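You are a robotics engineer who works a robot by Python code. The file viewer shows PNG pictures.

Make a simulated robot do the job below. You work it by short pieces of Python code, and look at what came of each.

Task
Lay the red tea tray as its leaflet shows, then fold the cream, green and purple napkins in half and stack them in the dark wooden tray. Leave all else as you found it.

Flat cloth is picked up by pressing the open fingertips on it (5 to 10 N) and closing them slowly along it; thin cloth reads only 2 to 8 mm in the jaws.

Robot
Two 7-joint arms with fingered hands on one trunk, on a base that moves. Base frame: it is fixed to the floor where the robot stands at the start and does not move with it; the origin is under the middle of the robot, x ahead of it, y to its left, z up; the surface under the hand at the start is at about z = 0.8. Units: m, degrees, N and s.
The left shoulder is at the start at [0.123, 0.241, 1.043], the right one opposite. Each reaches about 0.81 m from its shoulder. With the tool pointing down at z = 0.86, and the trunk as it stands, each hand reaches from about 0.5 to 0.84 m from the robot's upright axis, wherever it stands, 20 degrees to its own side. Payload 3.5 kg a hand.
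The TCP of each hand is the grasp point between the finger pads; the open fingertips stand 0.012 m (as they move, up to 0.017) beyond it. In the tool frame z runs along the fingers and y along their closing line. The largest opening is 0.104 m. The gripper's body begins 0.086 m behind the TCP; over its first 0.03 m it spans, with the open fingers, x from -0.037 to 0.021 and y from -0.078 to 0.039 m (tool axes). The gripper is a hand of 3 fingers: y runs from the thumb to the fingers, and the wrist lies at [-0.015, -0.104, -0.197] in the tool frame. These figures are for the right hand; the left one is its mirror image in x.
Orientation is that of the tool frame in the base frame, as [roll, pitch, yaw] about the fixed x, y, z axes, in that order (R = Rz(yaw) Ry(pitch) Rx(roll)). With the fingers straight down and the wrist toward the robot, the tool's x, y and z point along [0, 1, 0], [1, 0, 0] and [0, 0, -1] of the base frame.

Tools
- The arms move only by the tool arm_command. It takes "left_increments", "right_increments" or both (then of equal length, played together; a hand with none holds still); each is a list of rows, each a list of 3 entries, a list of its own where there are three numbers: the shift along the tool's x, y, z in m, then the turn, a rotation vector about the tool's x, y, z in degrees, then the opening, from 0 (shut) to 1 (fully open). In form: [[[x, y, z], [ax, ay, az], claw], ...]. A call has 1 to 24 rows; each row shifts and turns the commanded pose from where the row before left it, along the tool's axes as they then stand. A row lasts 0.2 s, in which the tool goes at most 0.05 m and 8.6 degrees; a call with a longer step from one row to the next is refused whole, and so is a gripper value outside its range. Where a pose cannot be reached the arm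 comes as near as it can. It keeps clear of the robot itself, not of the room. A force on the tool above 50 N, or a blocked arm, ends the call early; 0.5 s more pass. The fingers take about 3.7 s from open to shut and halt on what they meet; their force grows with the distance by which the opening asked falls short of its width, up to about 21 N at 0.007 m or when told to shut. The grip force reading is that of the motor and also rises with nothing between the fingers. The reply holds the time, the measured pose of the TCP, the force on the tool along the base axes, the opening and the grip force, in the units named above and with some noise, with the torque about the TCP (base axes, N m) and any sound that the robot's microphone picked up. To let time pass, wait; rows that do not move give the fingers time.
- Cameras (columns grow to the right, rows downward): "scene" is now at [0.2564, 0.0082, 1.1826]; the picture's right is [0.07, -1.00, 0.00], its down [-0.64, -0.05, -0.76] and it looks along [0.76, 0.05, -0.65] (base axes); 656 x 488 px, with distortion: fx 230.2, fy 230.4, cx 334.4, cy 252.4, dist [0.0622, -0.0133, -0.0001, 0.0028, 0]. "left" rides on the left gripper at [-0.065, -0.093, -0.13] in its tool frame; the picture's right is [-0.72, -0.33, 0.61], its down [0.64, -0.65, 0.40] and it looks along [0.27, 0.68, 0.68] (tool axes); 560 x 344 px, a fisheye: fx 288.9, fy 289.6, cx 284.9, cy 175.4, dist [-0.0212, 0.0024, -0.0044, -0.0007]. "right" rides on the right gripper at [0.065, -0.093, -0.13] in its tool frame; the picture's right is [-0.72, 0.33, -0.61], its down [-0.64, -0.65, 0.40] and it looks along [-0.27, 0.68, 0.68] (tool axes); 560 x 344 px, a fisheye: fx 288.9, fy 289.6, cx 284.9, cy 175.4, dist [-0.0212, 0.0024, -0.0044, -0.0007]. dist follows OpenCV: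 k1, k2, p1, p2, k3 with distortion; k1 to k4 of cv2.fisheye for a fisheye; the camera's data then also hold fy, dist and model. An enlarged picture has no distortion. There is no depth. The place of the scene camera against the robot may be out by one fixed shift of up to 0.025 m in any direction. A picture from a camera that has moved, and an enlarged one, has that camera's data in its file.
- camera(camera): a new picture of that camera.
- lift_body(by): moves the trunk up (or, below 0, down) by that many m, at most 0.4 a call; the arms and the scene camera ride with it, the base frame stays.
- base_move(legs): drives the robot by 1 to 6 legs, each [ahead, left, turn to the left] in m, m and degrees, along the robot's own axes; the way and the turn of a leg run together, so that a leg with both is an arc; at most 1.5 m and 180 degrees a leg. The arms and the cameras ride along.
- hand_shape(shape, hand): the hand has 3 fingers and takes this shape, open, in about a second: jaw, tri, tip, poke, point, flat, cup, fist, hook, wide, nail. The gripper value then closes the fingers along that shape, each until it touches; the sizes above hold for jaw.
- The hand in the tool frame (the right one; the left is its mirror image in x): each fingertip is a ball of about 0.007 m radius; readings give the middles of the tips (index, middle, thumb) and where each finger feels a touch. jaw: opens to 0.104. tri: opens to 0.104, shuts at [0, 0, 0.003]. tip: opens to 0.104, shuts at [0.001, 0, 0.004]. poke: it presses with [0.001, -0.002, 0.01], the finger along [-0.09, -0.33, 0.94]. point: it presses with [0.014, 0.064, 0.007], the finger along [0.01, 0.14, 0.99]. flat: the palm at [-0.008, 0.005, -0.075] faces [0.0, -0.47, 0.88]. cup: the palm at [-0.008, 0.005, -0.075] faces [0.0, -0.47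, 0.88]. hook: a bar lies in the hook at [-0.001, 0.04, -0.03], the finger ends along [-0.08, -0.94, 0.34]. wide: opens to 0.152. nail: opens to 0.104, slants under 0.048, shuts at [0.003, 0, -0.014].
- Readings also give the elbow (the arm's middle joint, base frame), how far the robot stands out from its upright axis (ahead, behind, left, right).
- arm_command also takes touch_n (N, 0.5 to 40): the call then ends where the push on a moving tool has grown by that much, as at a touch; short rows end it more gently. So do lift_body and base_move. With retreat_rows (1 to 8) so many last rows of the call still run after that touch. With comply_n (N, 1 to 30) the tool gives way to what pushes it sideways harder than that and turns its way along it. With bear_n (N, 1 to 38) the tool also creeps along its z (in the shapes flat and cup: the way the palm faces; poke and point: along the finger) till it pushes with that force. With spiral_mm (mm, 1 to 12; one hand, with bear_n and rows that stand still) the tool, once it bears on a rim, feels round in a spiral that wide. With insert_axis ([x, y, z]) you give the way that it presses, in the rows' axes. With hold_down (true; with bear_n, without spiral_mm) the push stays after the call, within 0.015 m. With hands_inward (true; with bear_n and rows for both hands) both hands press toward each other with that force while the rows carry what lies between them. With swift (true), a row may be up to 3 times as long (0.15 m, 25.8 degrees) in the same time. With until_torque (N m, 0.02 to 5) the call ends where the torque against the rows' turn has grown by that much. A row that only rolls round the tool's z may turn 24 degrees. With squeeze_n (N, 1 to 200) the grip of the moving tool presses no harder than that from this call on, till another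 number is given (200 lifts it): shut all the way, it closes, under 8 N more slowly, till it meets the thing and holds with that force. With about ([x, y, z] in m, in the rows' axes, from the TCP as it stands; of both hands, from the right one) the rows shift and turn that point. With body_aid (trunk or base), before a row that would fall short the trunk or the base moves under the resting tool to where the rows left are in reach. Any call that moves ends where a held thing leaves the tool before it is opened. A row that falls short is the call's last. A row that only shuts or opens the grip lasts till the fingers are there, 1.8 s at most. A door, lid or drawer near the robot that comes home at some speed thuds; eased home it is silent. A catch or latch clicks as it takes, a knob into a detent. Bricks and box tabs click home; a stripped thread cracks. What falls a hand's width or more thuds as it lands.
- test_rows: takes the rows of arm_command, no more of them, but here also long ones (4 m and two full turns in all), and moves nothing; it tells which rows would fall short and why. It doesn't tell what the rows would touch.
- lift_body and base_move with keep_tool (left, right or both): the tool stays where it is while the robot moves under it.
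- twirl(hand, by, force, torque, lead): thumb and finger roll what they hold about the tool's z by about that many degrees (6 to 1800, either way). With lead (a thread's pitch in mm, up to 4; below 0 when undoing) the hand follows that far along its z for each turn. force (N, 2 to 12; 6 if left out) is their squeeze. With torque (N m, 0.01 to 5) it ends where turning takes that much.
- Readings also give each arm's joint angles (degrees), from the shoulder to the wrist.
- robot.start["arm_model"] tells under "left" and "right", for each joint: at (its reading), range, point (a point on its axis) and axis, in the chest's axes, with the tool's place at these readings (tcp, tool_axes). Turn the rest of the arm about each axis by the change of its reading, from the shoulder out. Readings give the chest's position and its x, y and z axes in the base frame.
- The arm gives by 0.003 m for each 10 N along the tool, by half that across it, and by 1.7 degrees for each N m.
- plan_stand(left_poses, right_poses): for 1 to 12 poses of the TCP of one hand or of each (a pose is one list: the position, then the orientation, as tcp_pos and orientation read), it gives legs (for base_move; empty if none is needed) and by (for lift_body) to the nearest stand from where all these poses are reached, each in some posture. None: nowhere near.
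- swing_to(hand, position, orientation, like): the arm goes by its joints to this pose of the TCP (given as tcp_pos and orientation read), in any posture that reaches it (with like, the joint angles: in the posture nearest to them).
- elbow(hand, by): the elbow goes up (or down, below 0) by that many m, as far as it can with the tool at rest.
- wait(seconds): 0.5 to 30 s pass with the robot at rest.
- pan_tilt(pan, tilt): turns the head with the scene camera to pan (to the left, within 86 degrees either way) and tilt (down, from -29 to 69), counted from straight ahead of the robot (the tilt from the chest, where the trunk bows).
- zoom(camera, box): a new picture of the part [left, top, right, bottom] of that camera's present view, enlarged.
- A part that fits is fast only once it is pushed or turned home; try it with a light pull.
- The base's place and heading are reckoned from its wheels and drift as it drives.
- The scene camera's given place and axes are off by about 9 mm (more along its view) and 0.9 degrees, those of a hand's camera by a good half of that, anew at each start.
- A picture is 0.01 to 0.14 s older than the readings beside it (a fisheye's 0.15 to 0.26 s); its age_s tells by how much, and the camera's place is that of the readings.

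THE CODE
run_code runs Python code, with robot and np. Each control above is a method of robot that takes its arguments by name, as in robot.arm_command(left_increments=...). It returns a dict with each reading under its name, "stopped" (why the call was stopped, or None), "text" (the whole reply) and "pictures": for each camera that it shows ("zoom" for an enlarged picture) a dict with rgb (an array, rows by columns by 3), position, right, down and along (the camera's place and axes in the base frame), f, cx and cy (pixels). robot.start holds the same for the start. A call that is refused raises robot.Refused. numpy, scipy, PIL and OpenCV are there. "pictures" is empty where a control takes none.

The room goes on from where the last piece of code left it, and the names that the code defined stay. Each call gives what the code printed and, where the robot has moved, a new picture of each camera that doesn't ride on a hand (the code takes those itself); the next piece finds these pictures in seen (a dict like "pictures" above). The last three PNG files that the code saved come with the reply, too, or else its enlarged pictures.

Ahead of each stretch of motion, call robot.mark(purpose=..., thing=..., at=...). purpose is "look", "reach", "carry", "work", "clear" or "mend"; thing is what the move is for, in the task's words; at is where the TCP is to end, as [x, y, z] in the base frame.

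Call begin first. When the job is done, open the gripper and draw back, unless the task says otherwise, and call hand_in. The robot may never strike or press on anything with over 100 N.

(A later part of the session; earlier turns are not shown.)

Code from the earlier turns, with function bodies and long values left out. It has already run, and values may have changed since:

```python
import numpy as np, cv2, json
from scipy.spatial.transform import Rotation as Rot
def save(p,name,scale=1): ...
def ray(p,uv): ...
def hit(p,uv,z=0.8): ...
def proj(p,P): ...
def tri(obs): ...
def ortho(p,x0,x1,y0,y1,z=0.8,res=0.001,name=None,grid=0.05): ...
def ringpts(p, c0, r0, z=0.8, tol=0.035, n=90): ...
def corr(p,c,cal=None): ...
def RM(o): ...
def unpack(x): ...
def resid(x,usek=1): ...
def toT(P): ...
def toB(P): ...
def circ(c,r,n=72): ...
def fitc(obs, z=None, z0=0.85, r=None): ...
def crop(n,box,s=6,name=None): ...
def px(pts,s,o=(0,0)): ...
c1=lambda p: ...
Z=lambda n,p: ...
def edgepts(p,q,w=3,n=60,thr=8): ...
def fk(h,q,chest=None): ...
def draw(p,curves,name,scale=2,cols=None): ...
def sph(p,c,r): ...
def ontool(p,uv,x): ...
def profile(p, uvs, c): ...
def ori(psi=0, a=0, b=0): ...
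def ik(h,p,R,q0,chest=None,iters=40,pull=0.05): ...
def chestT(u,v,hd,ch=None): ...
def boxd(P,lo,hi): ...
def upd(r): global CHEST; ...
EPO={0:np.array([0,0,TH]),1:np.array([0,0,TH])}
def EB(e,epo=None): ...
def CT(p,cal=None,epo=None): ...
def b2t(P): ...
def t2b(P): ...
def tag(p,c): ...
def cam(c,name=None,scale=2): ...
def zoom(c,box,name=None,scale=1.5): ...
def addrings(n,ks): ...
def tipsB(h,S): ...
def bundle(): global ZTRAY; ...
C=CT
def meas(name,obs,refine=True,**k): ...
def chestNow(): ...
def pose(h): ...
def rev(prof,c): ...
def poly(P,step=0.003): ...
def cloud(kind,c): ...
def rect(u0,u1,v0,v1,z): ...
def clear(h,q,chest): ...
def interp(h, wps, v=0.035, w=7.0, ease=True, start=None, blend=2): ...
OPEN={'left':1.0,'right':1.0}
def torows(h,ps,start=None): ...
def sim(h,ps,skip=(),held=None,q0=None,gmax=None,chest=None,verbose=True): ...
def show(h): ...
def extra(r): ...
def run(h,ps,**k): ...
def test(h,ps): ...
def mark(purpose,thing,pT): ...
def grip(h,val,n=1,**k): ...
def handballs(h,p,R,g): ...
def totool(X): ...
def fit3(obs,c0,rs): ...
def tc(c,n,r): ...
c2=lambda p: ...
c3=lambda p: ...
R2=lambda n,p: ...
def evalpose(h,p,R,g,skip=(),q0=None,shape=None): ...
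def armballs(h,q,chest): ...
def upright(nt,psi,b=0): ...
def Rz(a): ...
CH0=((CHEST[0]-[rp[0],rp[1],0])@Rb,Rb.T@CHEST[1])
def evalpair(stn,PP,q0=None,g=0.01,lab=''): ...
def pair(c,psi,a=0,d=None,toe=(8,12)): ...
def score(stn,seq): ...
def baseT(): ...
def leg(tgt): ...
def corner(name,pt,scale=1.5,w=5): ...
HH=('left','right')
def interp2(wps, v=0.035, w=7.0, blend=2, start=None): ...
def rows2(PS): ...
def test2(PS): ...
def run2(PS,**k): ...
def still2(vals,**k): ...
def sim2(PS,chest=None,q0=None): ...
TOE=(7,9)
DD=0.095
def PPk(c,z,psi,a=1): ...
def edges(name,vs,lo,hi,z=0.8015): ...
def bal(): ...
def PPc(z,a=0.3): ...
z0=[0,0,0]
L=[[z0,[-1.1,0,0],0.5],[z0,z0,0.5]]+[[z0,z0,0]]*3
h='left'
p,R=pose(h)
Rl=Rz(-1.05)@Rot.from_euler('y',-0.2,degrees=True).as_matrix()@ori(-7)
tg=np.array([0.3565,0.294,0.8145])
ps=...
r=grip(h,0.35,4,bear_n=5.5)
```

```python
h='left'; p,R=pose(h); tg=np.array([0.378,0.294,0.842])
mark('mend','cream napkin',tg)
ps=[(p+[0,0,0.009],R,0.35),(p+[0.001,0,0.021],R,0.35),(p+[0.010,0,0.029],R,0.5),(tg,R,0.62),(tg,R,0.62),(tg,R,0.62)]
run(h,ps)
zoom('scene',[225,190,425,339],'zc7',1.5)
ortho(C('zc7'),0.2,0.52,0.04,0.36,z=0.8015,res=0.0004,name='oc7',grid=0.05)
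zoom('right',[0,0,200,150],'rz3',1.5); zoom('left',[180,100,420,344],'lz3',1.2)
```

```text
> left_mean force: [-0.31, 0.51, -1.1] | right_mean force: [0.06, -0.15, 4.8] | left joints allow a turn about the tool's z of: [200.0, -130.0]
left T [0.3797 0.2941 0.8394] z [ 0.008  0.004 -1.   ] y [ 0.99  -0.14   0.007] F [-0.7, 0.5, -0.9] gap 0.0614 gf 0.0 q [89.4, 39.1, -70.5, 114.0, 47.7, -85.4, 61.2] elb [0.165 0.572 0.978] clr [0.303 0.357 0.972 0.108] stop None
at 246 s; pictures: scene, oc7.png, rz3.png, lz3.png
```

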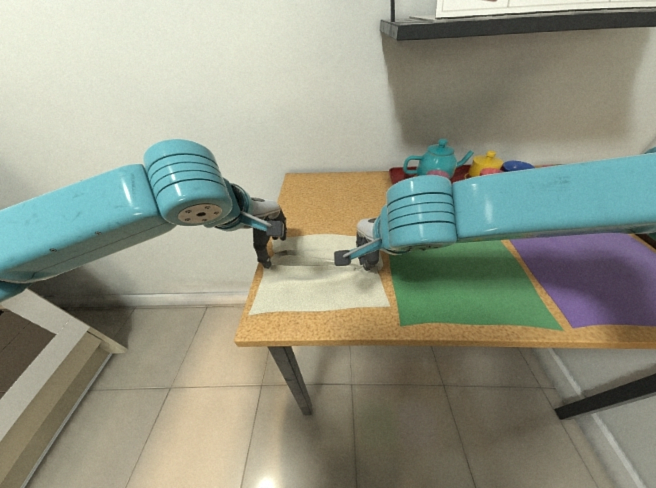

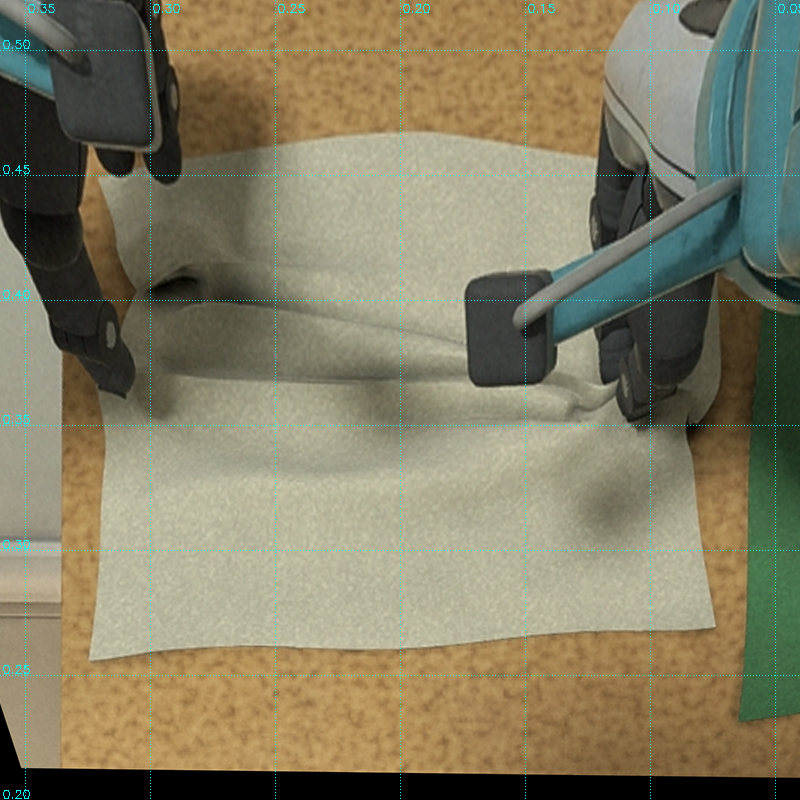

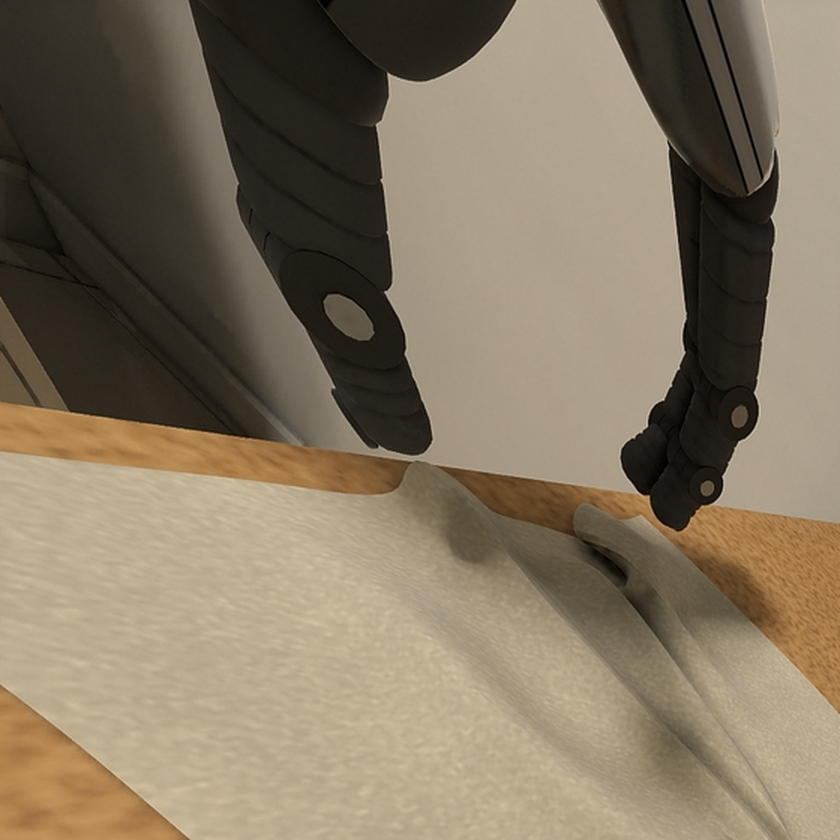

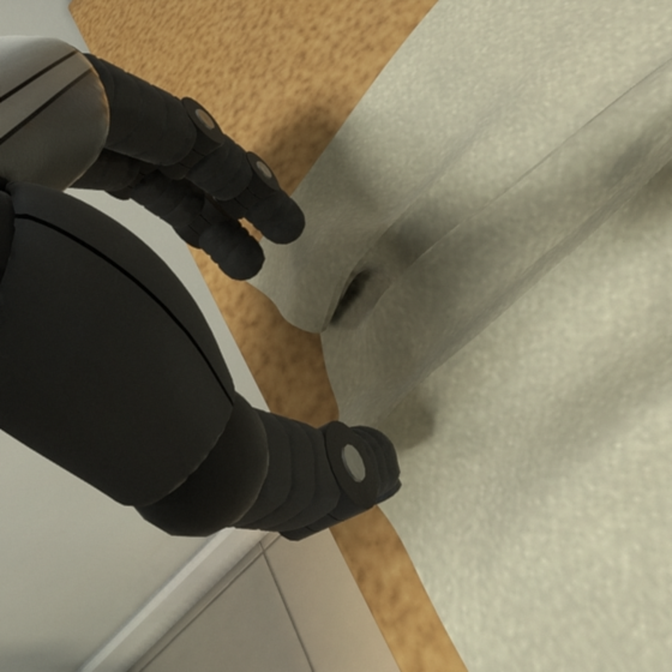

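```python
h='left'; Rs=Rz(-1.05)@Rot.from_euler('y',9,degrees=True).as_matrix()@ori(-7)
ft=np.array([0.0025,0.0375,0.004])
def at_f(u,v,z,R): return np.array([u,v,z])-R@ft
mark('mend','cream napkin',at_f(0.475,0.291,0.809,Rs))
ps=interp(h,[(at_f(0.434,0.291,0.826,Rs),Rs,None,0.012),(at_f(0.434,0.291,0.811,Rs),Rs,None,0.008)],w=4)
run(h,ps)
p,R=pose(h); d=R.T@np.array([0.008,0,0])
rows=[[z0,z0,0.62]]*2+[[d.tolist(),z0,0.62]]*5
r=upd(robot.arm_command(left_increments=rows,bear_n=2.5)); extra(r); show(h); bal()
zoom('scene',[225,190,425,339],'zc7',1.5)
ortho(C('zc7'),0.2,0.52,0.04,0.36,z=0.8015,res=0.0004,name='oc7',grid=0.05)
zoom('right',[0,0,200,150],'rz3',1.5); cam('left','l63')
```

```text
> left joints allow a turn about the tool's z of: [120.0, -120.0]
left T [0.3975 0.294  0.8202] z [-0.157 -0.002 -0.988] y [ 0.978 -0.142 -0.155] F [0.2, -0.1, -0.4] gap 0.0616 gf 0.0 q [89.7, 34.7, -69.7, 100.7, 56.1, -84.7, 53.4] elb [0.177 0.553 0.976] clr [0.302 0.323 0.973 0.084] stop None
  > left joints allow a turn about the tool's z of: [90.0, -100.0]
left T [0.4358 0.2934 0.8181] z [-0.15  -0.005 -0.989] y [ 0.979 -0.142 -0.148] F [-3.7, -1.2, 4.1] gap 0.0623 gf 0.3 q [90.6, 30.5, -69.4, 89.7, 56.0, -81.3, 47.2] elb [0.188 0.534 0.977] clr [0.287 0.285 0.972 0.082] stop None
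left tool tq [-0.115  0.107 -0.053] tool F [-0.3 -4.4 -3.5] cop y 0.033 a -8.50 z 0.8181 gap 0.0623 [[-0.0041, 0.0389, 0.0043], [0.0109, 0.0381, 0.0034], [0.0004, -0.0399, 0.0028]]
right tool tq [-0.091  0.015  0.01 ] tool F [-0.4  0.9 -4.3] cop y 0.021 a 0.70 z 0.8131 gap 0.0044 [[0.0068, 0.0087, 0.0025], [-0.0105, 0.0062, 0.0037], [0.0005, -0.0027, 0.0001]]
at 249 s; pictures: scene, oc7.png, rz3.png, l63.png
```

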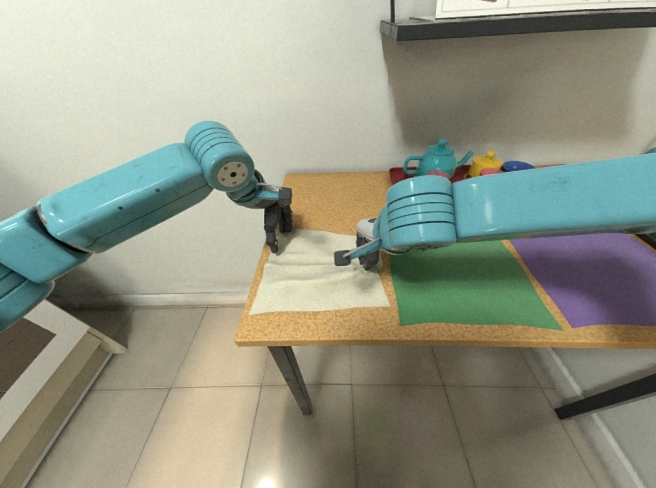

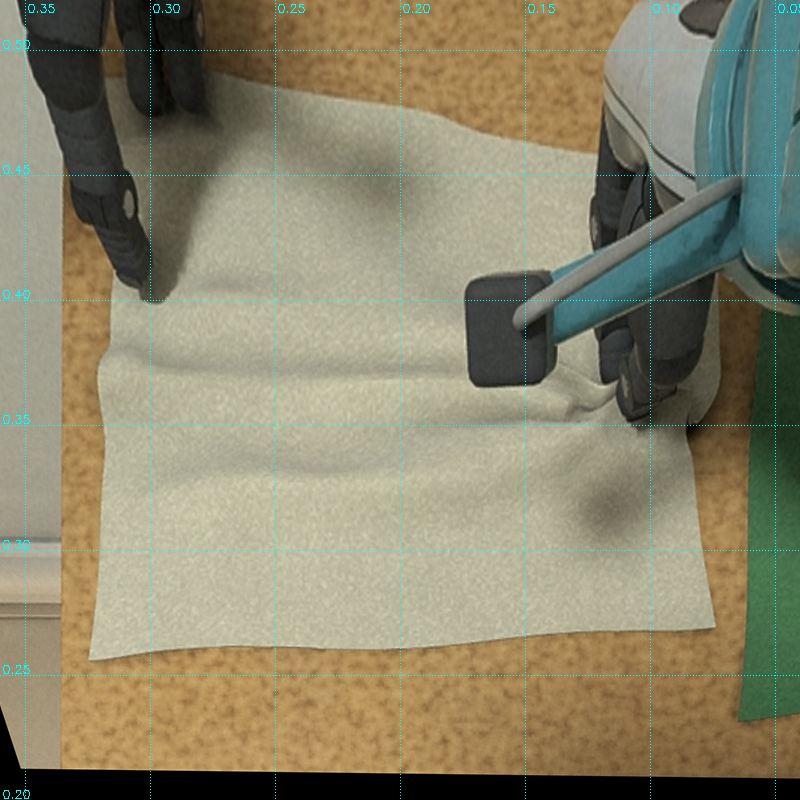

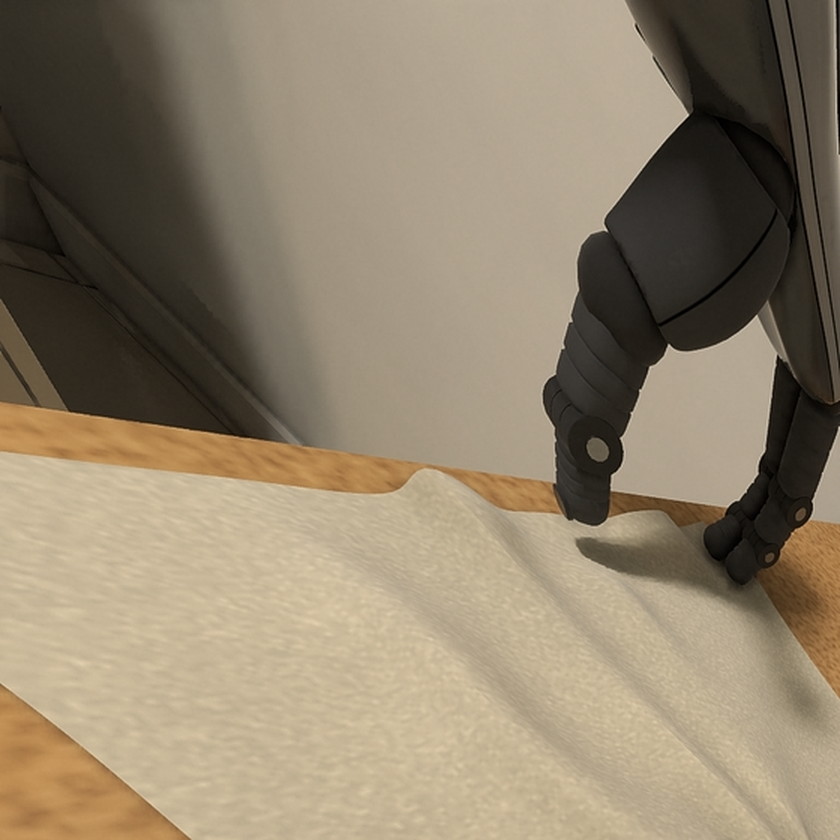

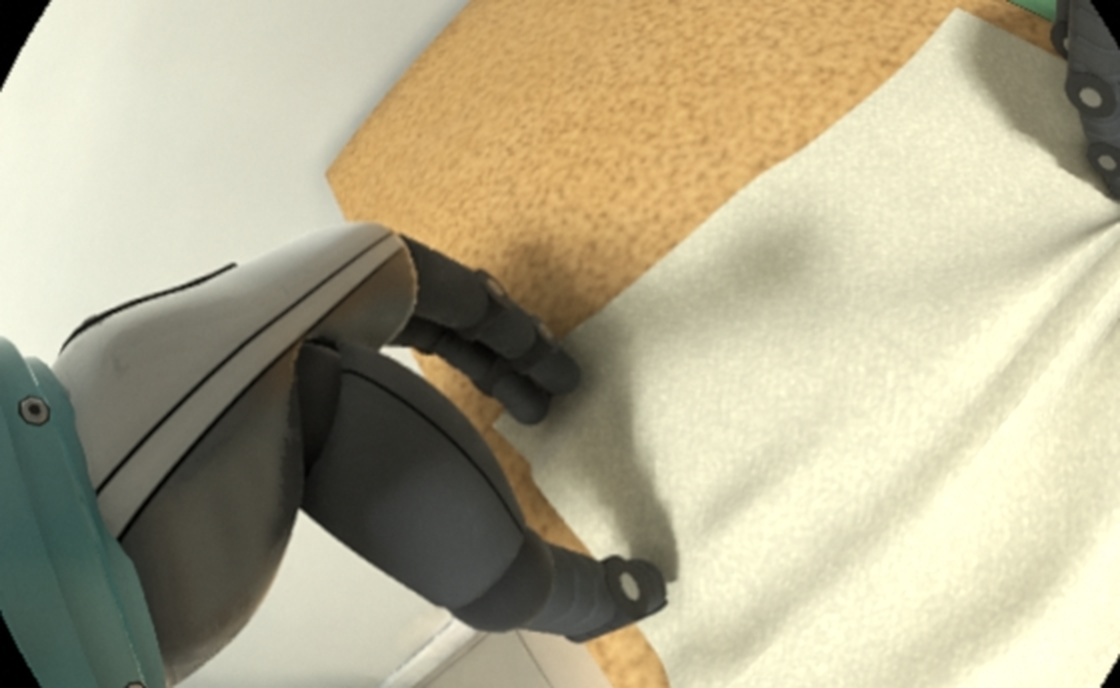

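```python
h='left'; p,R=pose(h); Rl=Rz(-1.05)@Rot.from_euler('y',-0.1,degrees=True).as_matrix()@ori(-7); tg=np.array([0.381,0.293,0.8165])
mark('mend','cream napkin',tg)
ps=interp(h,[(p+[0,0,0.016],R,0.62,0.012),(tg+[0,0,0.018],Rl,0.5,0.02),(tg,Rl,0.5,0.012)],w=5)
run(h,ps)
p,R=pose(h); Rc=R.T@Rl
rows=[[(R.T@(np.r_[tg[:2]-p[:2],0])).tolist(),np.degrees(Rot.from_matrix(Rc).as_rotvec()).tolist(),0.5]]+[[z0,z0,0.5]]*4
r=upd(robot.arm_command(left_increments=rows,bear_n=8)); extra(r); show(h); bal()
zoom('right',[0,0,200,150],'rz3',1.2)
zoom('scene',[225,190,425,339],'zc7',1.5)
ortho(C('zc7'),0.2,0.52,0.04,0.36,z=0.8015,res=0.0004,name='oc7',grid=0.05)
```

```text
> left joints allow a turn about the tool's z of: [190.0, -150.0]
left T [0.3811 0.2934 0.8143] z [-0.008  0.003 -1.   ] y [ 0.99  -0.138 -0.009] F [-0.3, -0.3, -0.5] gap 0.0517 gf 0.0 q [85.6, 38.5, -70.2, 112.5, 45.1, -83.9, 60.4] elb [0.162 0.57  0.962] clr [0.316 0.354 0.972 0.082] stop None
  > left_mean force: [-0.61, 0.18, 8.16] | left_touch: [-, -, [-0.003, -0.0387, 0.0116]] | right_mean force: [0.62, 0.23, 4.34] | left joints allow a turn about the tool's z of: [190.0, -130.0]
left T [0.3817 0.2926 0.8121] z [ 0.007  0.001 -1.   ] y [ 0.99  -0.14   0.007] F [-1.0, -0.1, 8.1] gap 0.0524 gf 0.0 q [85.0, 38.5, -70.4, 112.8, 43.8, -83.3, 60.8] elb [0.161 0.571 0.959] clr [0.317 0.355 0.971 0.08 ] stop None
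left tool tq [ 0.223  0.093 -0.029] tool F [ 0.2 -0.9 -8.1] cop y -0.028 a 0.40 z 0.8121 gap 0.0524 [[-0.0052, 0.0329, 0.0033], [0.0105, 0.0325, 0.0037], [0.0002, -0.0352, 0.0023]]
right tool tq [-0.067 -0.006 -0.   ] tool F [-0.2  0.6 -5. ] cop y 0.013 a 0.70 z 0.813 gap 0.0044 [[0.0068, 0.0087, 0.0025], [-0.0105, 0.0062, 0.0037], [0.0005, -0.0027, 0.0001]]
at 252 s; pictures: scene, rz3.png, zc7.png, oc7.png
```

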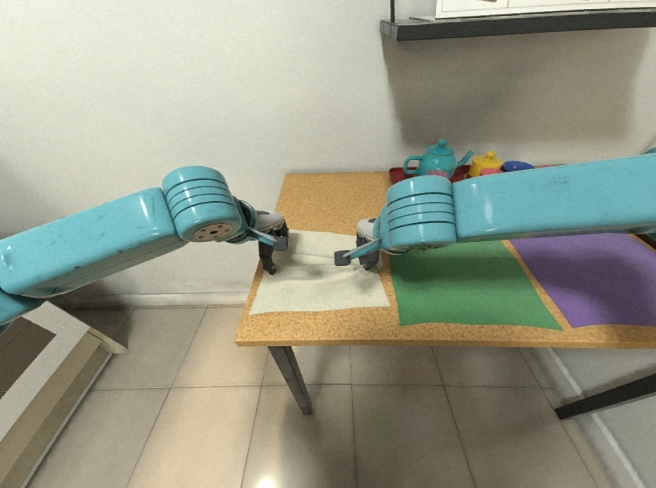

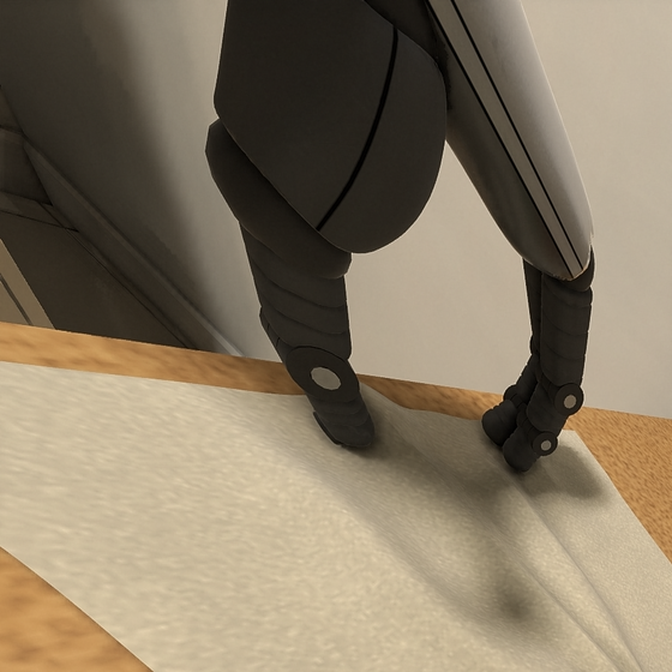

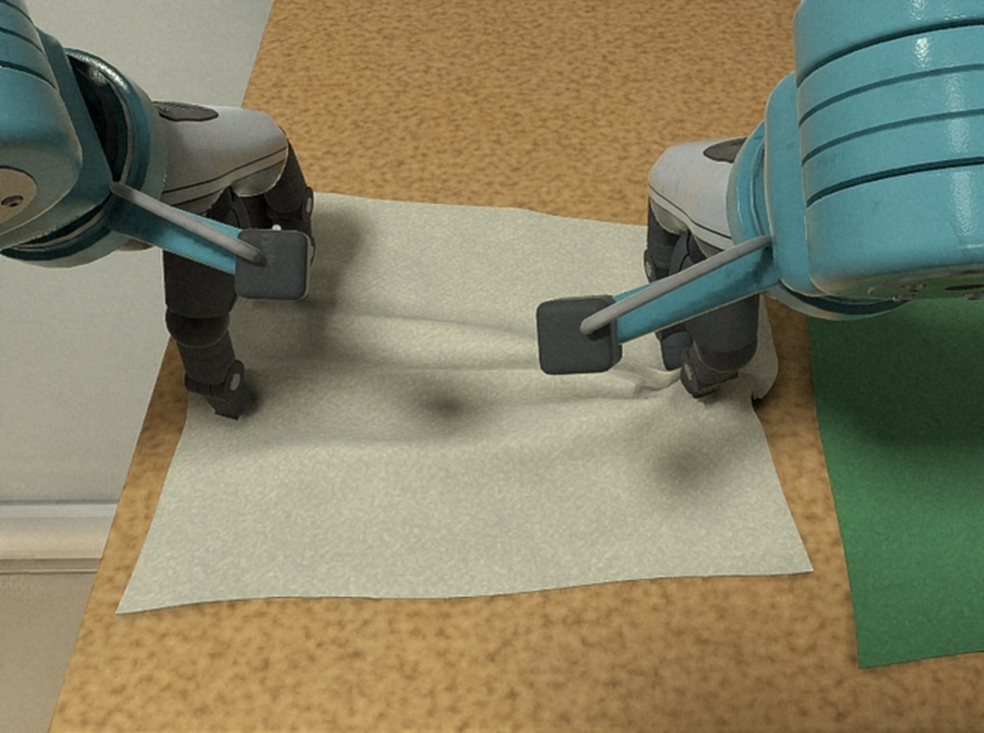

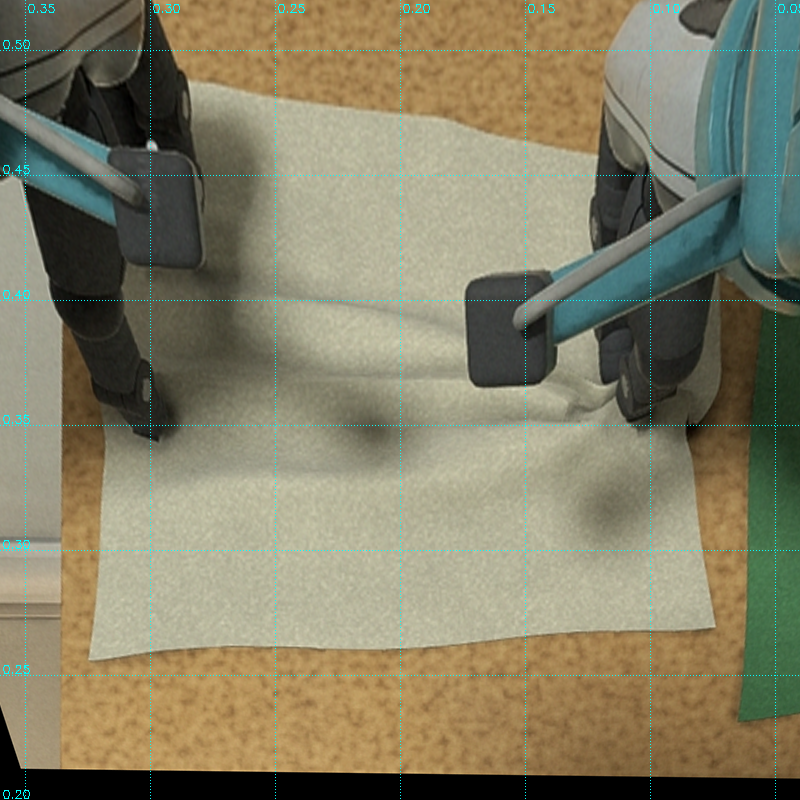

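```python
mark('work','cream napkin',(0.381,0.293,0.812))
L=[[z0,[0.6,0,0],0.5],[z0,z0,0.5]]+[[z0,z0,0]]*3
r=upd(robot.arm_command(left_increments=L,bear_n=8)); extra(r); bal(); print([r[h+'_gripper_force'] for h in HH]); OPEN['left']=0; show('left')
zoom('scene',[225,190,425,339],'zc6',1.5)
ortho(C('zc6'),0.2,0.52,0.04,0.36,z=0.8015,res=0.0004,name='oc6',grid=0.05)
zoom('right',[0,0,200,150],'rz3',1.2); zoom('left',[200,140,400,300],'lz',1.2)
```

```text
> left_mean force: [-0.21, 0.49, 7.27] | right_mean force: [0.5, 0.15, 4.36] | left joints allow a turn about the tool's z of: [190.0, -130.0]
left tool tq [-0.034  0.011 -0.01 ] tool F [ 2.4 -0.2 -9. ] cop y 0.004 a 0.50 z 0.8106 gap 0.0178 [[-0.0054, 0.0119, 0.0021], [0.0112, 0.017, 0.0026], [-0.0028, -0.0008, -0.0026]]
right tool tq [-0.062 -0.014  0.01 ] tool F [-0.4  1.  -3.8] cop y 0.016 a 0.70 z 0.8131 gap 0.0044 [[0.0068, 0.0087, 0.0025], [-0.0105, 0.0062, 0.0037], [0.0005, -0.0027, 0.0001]]
[20.9, 21.4]
left T [0.3825 0.2936 0.8106] z [ 0.009 -0.001 -1.   ] y [ 0.99  -0.138  0.009] F [-0.9, 2.2, 9.0] gap 0.0178 gf 20.9 q [84.7, 38.7, -70.4, 112.7, 43.5, -83.0, 60.7] elb [0.16  0.571 0.958] clr [0.319 0.354 0.972 0.078] stop None
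at 256 s; pictures: scene, oc6.png, rz3.png, lz.png
```

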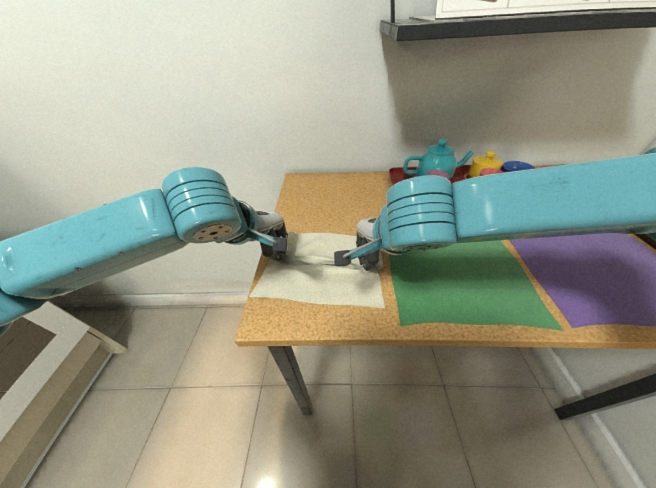

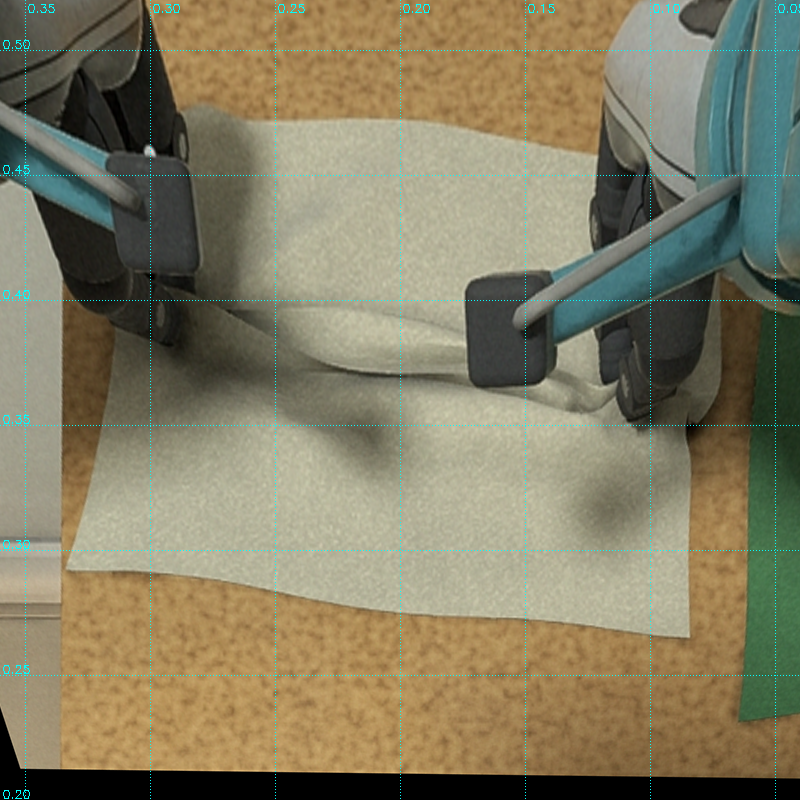

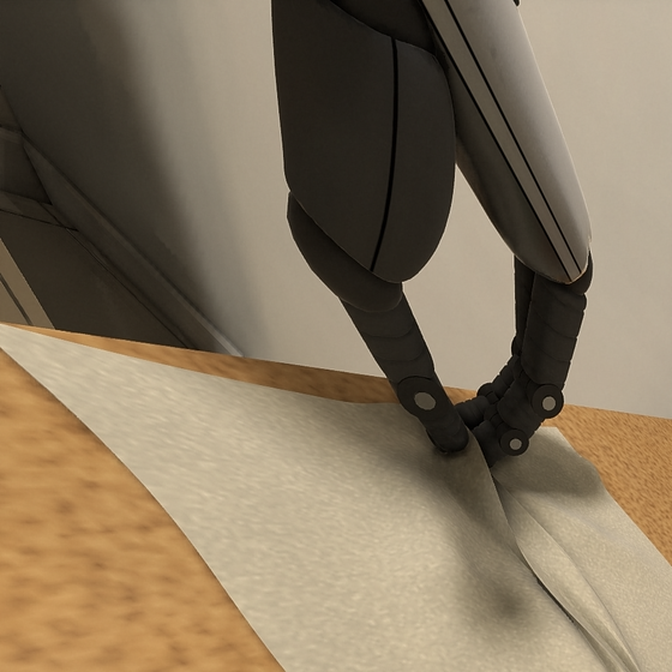

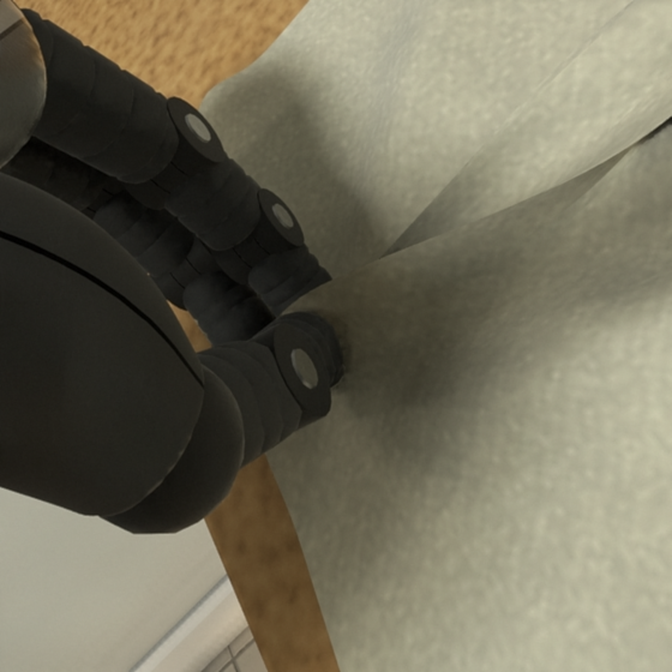

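```python
mark('work','cream napkin',(0.365,0.105,0.945))
P0={h:pose(h) for h in HH}
PS=interp2([({h:(P0[h][0]+[0,0,0.02],P0[h][1]) for h in HH},0,0.01),(PPk((0.366,0.2),0.945,0,0),0,0.02)])
for h in HH: PS[h]+= [PS[h][-1]]*2
run2(PS); bal()
zoom('scene',[215,150,425,306],'zc8',1.5); cam('left','l64'); cam('right','r64')
```

```text
> left_mean force: [-0.47, 0.33, -0.75] | right_mean force: [-0.55, -0.1, -0.4] | left joints allow a turn about the tool's z of: [140.0, -140.0] | right joints allow a turn about the tool's z of: [120.0, -40.0]
left T [0.3667 0.2939 0.94  ] z [-0.015  0.007 -1.   ] y [ 0.992 -0.122 -0.016] F [-0.6, 0.4, -0.9] gap 0.0088 gf 20.9 q [99.4, 35.8, -61.9, 112.9, 59.8, -98.6, 59.6] elb [0.182 0.56  1.023] clr [0.268 0.367 0.969 0.168] stop None
right T [0.3662 0.1058 0.9431] z [-0.009  0.002 -1.   ] y [ 0.988  0.156 -0.009] F [-0.5, -0.2, -0.2] gap 0.0042 gf 20.4 q [122.5, 28.0, -89.9, 107.2, -109.0, 80.9, -107.6] elb [ 0.19  -0.194  1.119] clr [0.171 0.369 0.508 0.209] stop None
left tool tq [ 0.014 -0.047  0.051] tool F [ 0.5 -0.4  0.9] cop y -0.028 a -0.90 z 0.94 gap 0.0088 [[-0.0063, 0.0121, 0.003], [0.0113, 0.0096, 0.0011], [-0.0033, 0.0, 0.0]]
right tool tq [-0.093  0.071 -0.001] tool F [ 0.1 -0.5  0.2] cop y 0.185 a -0.50 z 0.9431 gap 0.0042 [[0.0068, 0.0087, 0.0025], [-0.0105, 0.0059, 0.0035], [0.0005, -0.0027, 0.0001]]
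at 260 s; pictures: scene, zc8.png, l64.png, r64.png
```

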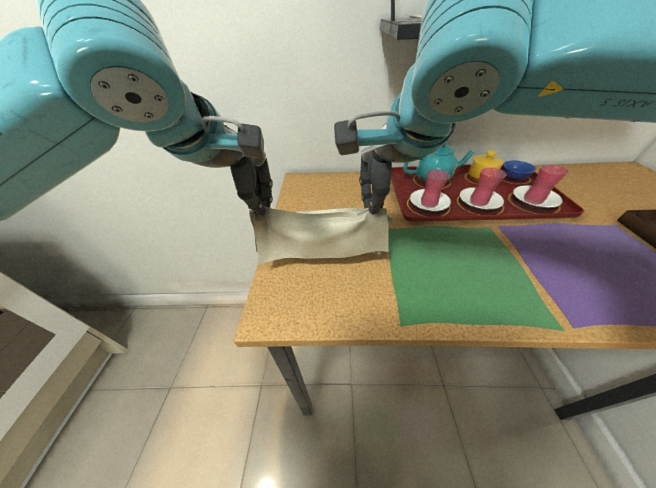

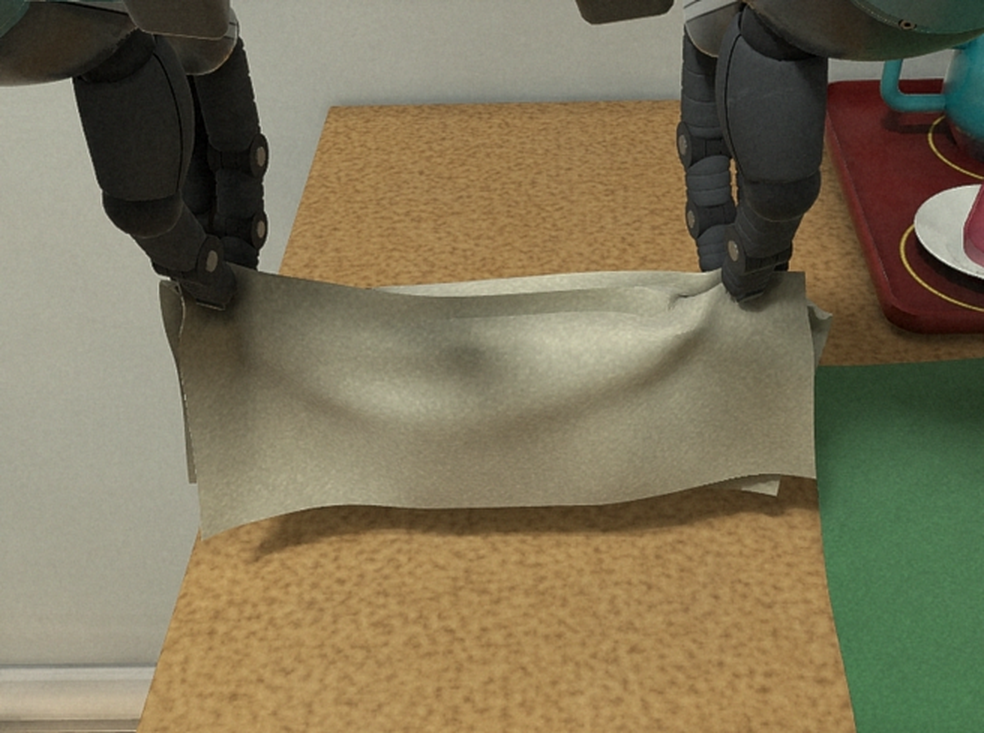

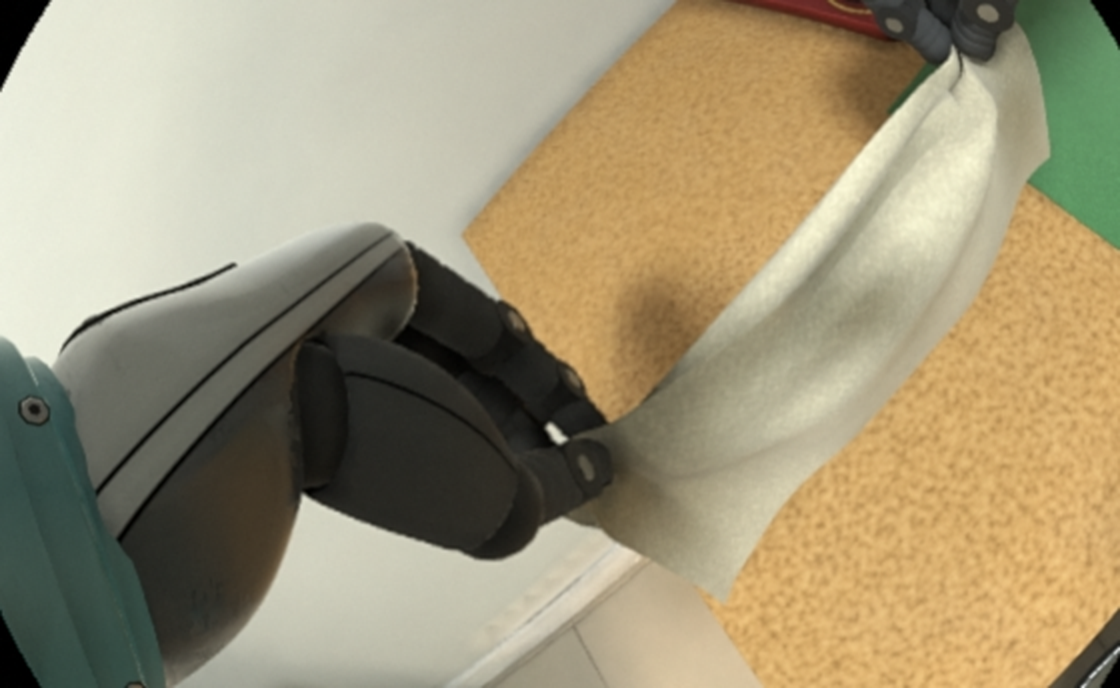

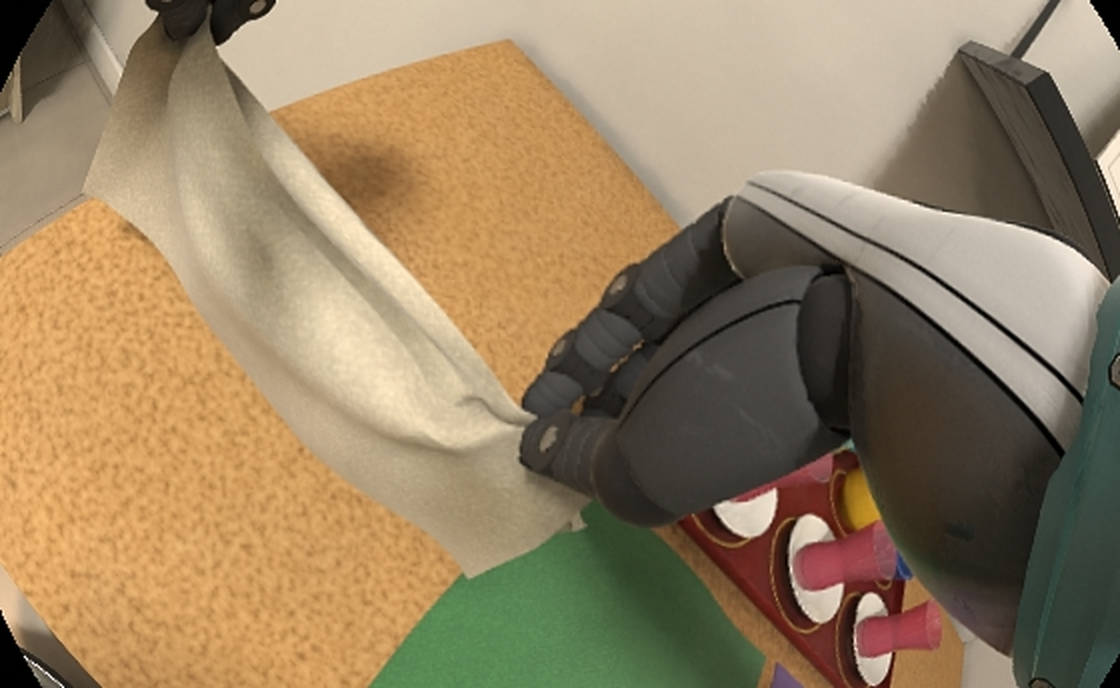

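```python
def T3(*obs):
    o=[];d=[]
    for n,pt,s in obs:
        p=C(n); o.append(p['position']); d.append(ray(p,px([pt],s))[0])
    A=sum(np.eye(3)-np.outer(x,x)/(x@x) for x in d); b=sum((np.eye(3)-np.outer(x,x)/(x@x))@y for x,y in zip(d,o)); P=np.linalg.solve(A,b)
    return P.round(4),[round(float(np.linalg.norm(np.cross(P-y,x))/np.linalg.norm(x)),4) for x,y in zip(d,o)]
print('NL',T3(('zc8',(203,541),1.5),('l64',(724,600),2),('r64',(83,193),2)))
print('NR',T3(('zc8',(817,478),1.5),('l64',(1049,157),2),('r64',(468,577),2)))
def onu(n,pt,s,u):
    p=C(n); d=ray(p,px([pt],s))[0]; o=p['position']; return (o+d*(u-o[0])/d[0]).round(4)
for u in (0.365,0.375,0.385): print(u,'FL',onu('zc8',(190,483),1.5,u),'FR',onu('zc8',(777,495),1.5,u),'mid',onu('zc8',(500,508),1.5,u))
zoom('scene',[240,195,300,275],'za',1.2); zoom('scene',[345,195,405,275],'zb',1.2)
```

```text
NL (array([0.3405, 0.3157, 0.8347]), [0.0009, 0.0012, 0.0016])
NR (array([0.3572, 0.069 , 0.8479]), [0.0005, 0.0005, 0.0001])
0.365 FL [0.365  0.3251 0.8439] FR [0.365  0.0816 0.8307] mid [0.365  0.198  0.8256]
0.375 FL [0.375  0.3301 0.8337] FR [0.375  0.0789 0.8201] mid [0.375  0.199  0.8148]
0.385 FL [0.385  0.3352 0.8235] FR [0.385  0.0762 0.8094] mid [0.385 0.2   0.804]
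at 260 s; pictures: za.png, zb.png
```

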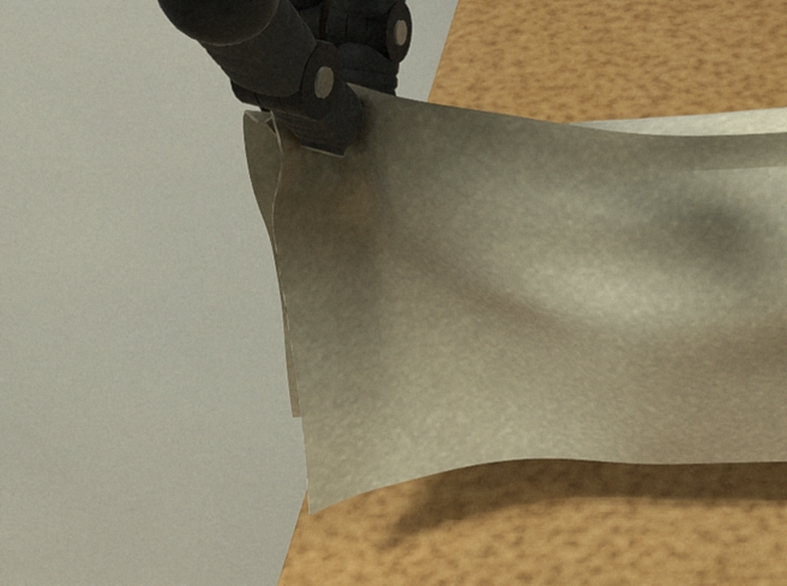

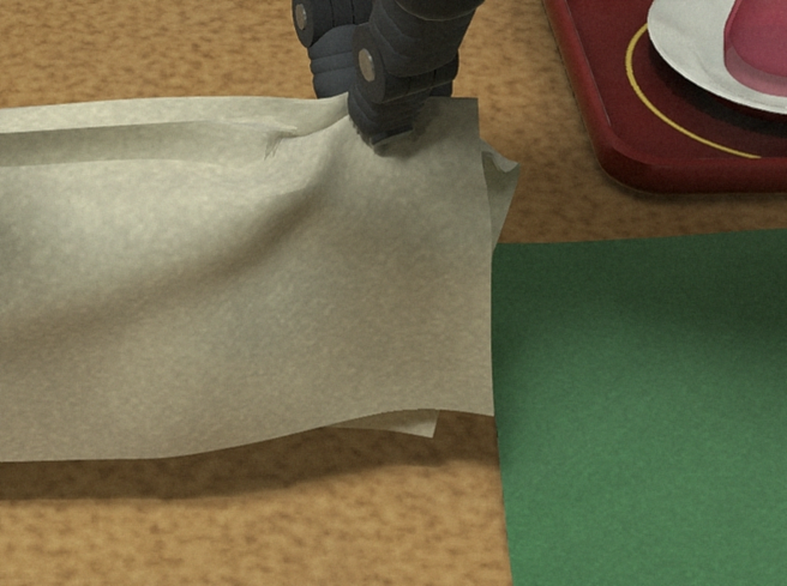

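```python
def PPl(v,z,a,u=0.355,psi=-90): return pair((u,v,z),psi,a,DD,TOE)
def moved(st):
    b=baseT(); Rr=Rz(st[2]-b[2]); out={}
    for h in HH:
        p,R=pose(h); out[h]=(Rr@(p-[b[0],b[1],0])+[st[0],st[1],0],Rr@R,OPEN[h])
    return out
def laypath(dz=0,u=0.355,vf=-0.521):
    return [(PPl(-0.645,0.935+dz,22,u),0,0.025),(PPl(-0.625,0.905+dz,24,u),0,0.012),(PPl(-0.575,0.872+dz,26,u),0,0.012),(PPl(vf-0.012,0.838+dz,27,u),0,0.012),(PPl(vf,0.832+dz,27,u),0,0.008)]
for st in [(-0.08,0,-60),(-0.08,-0.03,-58),(-0.1,-0.03,-58)]:
    S0=moved(st); print(st,{h:S0[h][0].round(3) for h in HH})
    PS=interp2([(PPl(-0.58,0.955,14,0.315,-79),0,0.03),(PPl(-0.66,0.95,22),0,0.025)]+laypath(),start=S0,w=5)
    qq=sim2(PS,chest=chestT(*st,ch=CH0))
    for h in HH: print('  elbow',fk(h,qq[h],chestT(*st,ch=CH0))[0][3].round(3))
print(leg((-0.08,-0.02,-59)))
```

```text
(-0.08, 0, -60) {'left': array([ 0.32 , -0.425,  0.94 ]), 'right': array([ 0.157, -0.519,  0.943])}
left 26 rows; ikerr 0.0000 q_end [ 73  44 -53  84  72 -36 -11] qmin [ 73  10 -63  26  58 -94 -36] qmax [104  44 -52 110  82 -36  55] 
   {'woodrim': (0.0173, 25), 'table': (0.0187, 25)}
right 26 rows; ikerr 0.0000 q_end [ 116  -12 -117   80 -132   95  -62] qmin [ 116  -12 -117   61 -133   81 -106] qmax [ 124   25  -91  104 -111   95  -62] 
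   {'woodrim': (0.0174, 25), 'table': (0.0187, 25)}
  elbow [ 0.454 -0.064  0.929]
  elbow [-0.011 -0.429  1.078]
(-0.08, -0.03, -58) {'left': array([ 0.334, -0.441,  0.94 ]), 'right': array([ 0.175, -0.541,  0.943])}
left 26 rows; ikerr 0.0000 q_end [ 72  46 -53  89  71 -35  -9] qmin [ 72  17 -63  44  58 -94 -24] qmax [100  46 -53 110  79 -35  55] 
   {'woodrim': (0.0173, 25), 'table': (0.0187, 25)}
right 26 rows; ikerr 0.0000 q_end [ 118  -13 -117   85 -129   99  -57] qmin [ 118  -13 -117   71 -130   81 -106] qmax [ 125   26  -91  105 -111   99  -57] 
   {'woodrim': (0.0174, 25), 'table': (0.0187, 25)}
  elbow [ 0.459 -0.063  0.93 ]
  elbow [ 0.005 -0.454  1.086]
(-0.1, -0.03, -58) {'left': array([ 0.314, -0.441,  0.94 ]), 'right': array([ 0.155, -0.541,  0.943])}
left 26 rows; ikerr 0.0000 q_end [ 72  46 -51  85  77 -36 -16] qmin [ 72  15 -62  35  59 -94 -32] qmax [102  46 -51 110  82 -36  55] 
   {'woodrim': (0.0173, 25), 'table': (0.0187, 25)}
right 26 rows; ikerr 0.0000 q_end [ 116  -16 -117   78 -129   97  -61] qmin [ 116  -16 -117   64 -130   81 -106] qmax [ 125   25  -91  104 -111   97  -61] 
   {'woodrim': (0.0174, 25), 'table': (0.0187, 25)}
  elbow [ 0.438 -0.066  0.928]
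  elbow [-0.005 -0.443  1.078]
[0.205, -0.1029, -58.76]
at 260 s; pictures: none, as the robot has not moved
```

```python
ST=(-0.085,-0.025,-58)
mark('carry','cream napkin',(0.26,-0.521,0.832))
r=upd(robot.base_move(legs=[leg(ST)])); extra(r); print(baseT(),r['stopped'])
EPO[3]=EPO[2].copy(); EP=3
for h in HH: show(h)
cam('scene','s51')
ortho(C('s51'),0.15,0.6,-0.78,-0.1,z=0.801,res=0.0006,name='oc')
```

```text
[ -0.0878  -0.0229 -57.8389] None
left T [ 0.3278 -0.4314  0.9397] z [-0.002  0.016 -1.   ] y [ 0.428 -0.903 -0.016] F [-0.3, 0.5, -1.1] gap 0.0081 gf 21.0 q [99.4, 35.8, -61.9, 112.9, 59.8, -98.5, 59.6] elb [ 0.454 -0.133  1.023] clr [0.098 0.28  0.275 0.168] stop None
right T [ 0.1687 -0.5318  0.943 ] z [-0.003  0.009 -1.   ] y [ 0.661 -0.751 -0.009] F [-0.4, 0.6, -0.3] gap 0.0042 gf 21.3 q [122.4, 28.0, -89.9, 107.2, -109.0, 80.8, -107.6] elb [-0.18  -0.542  1.119] clr [0.373 0.576 0.16  0.209] stop None
at 263 s; pictures: scene, s51.png, oc.png
```

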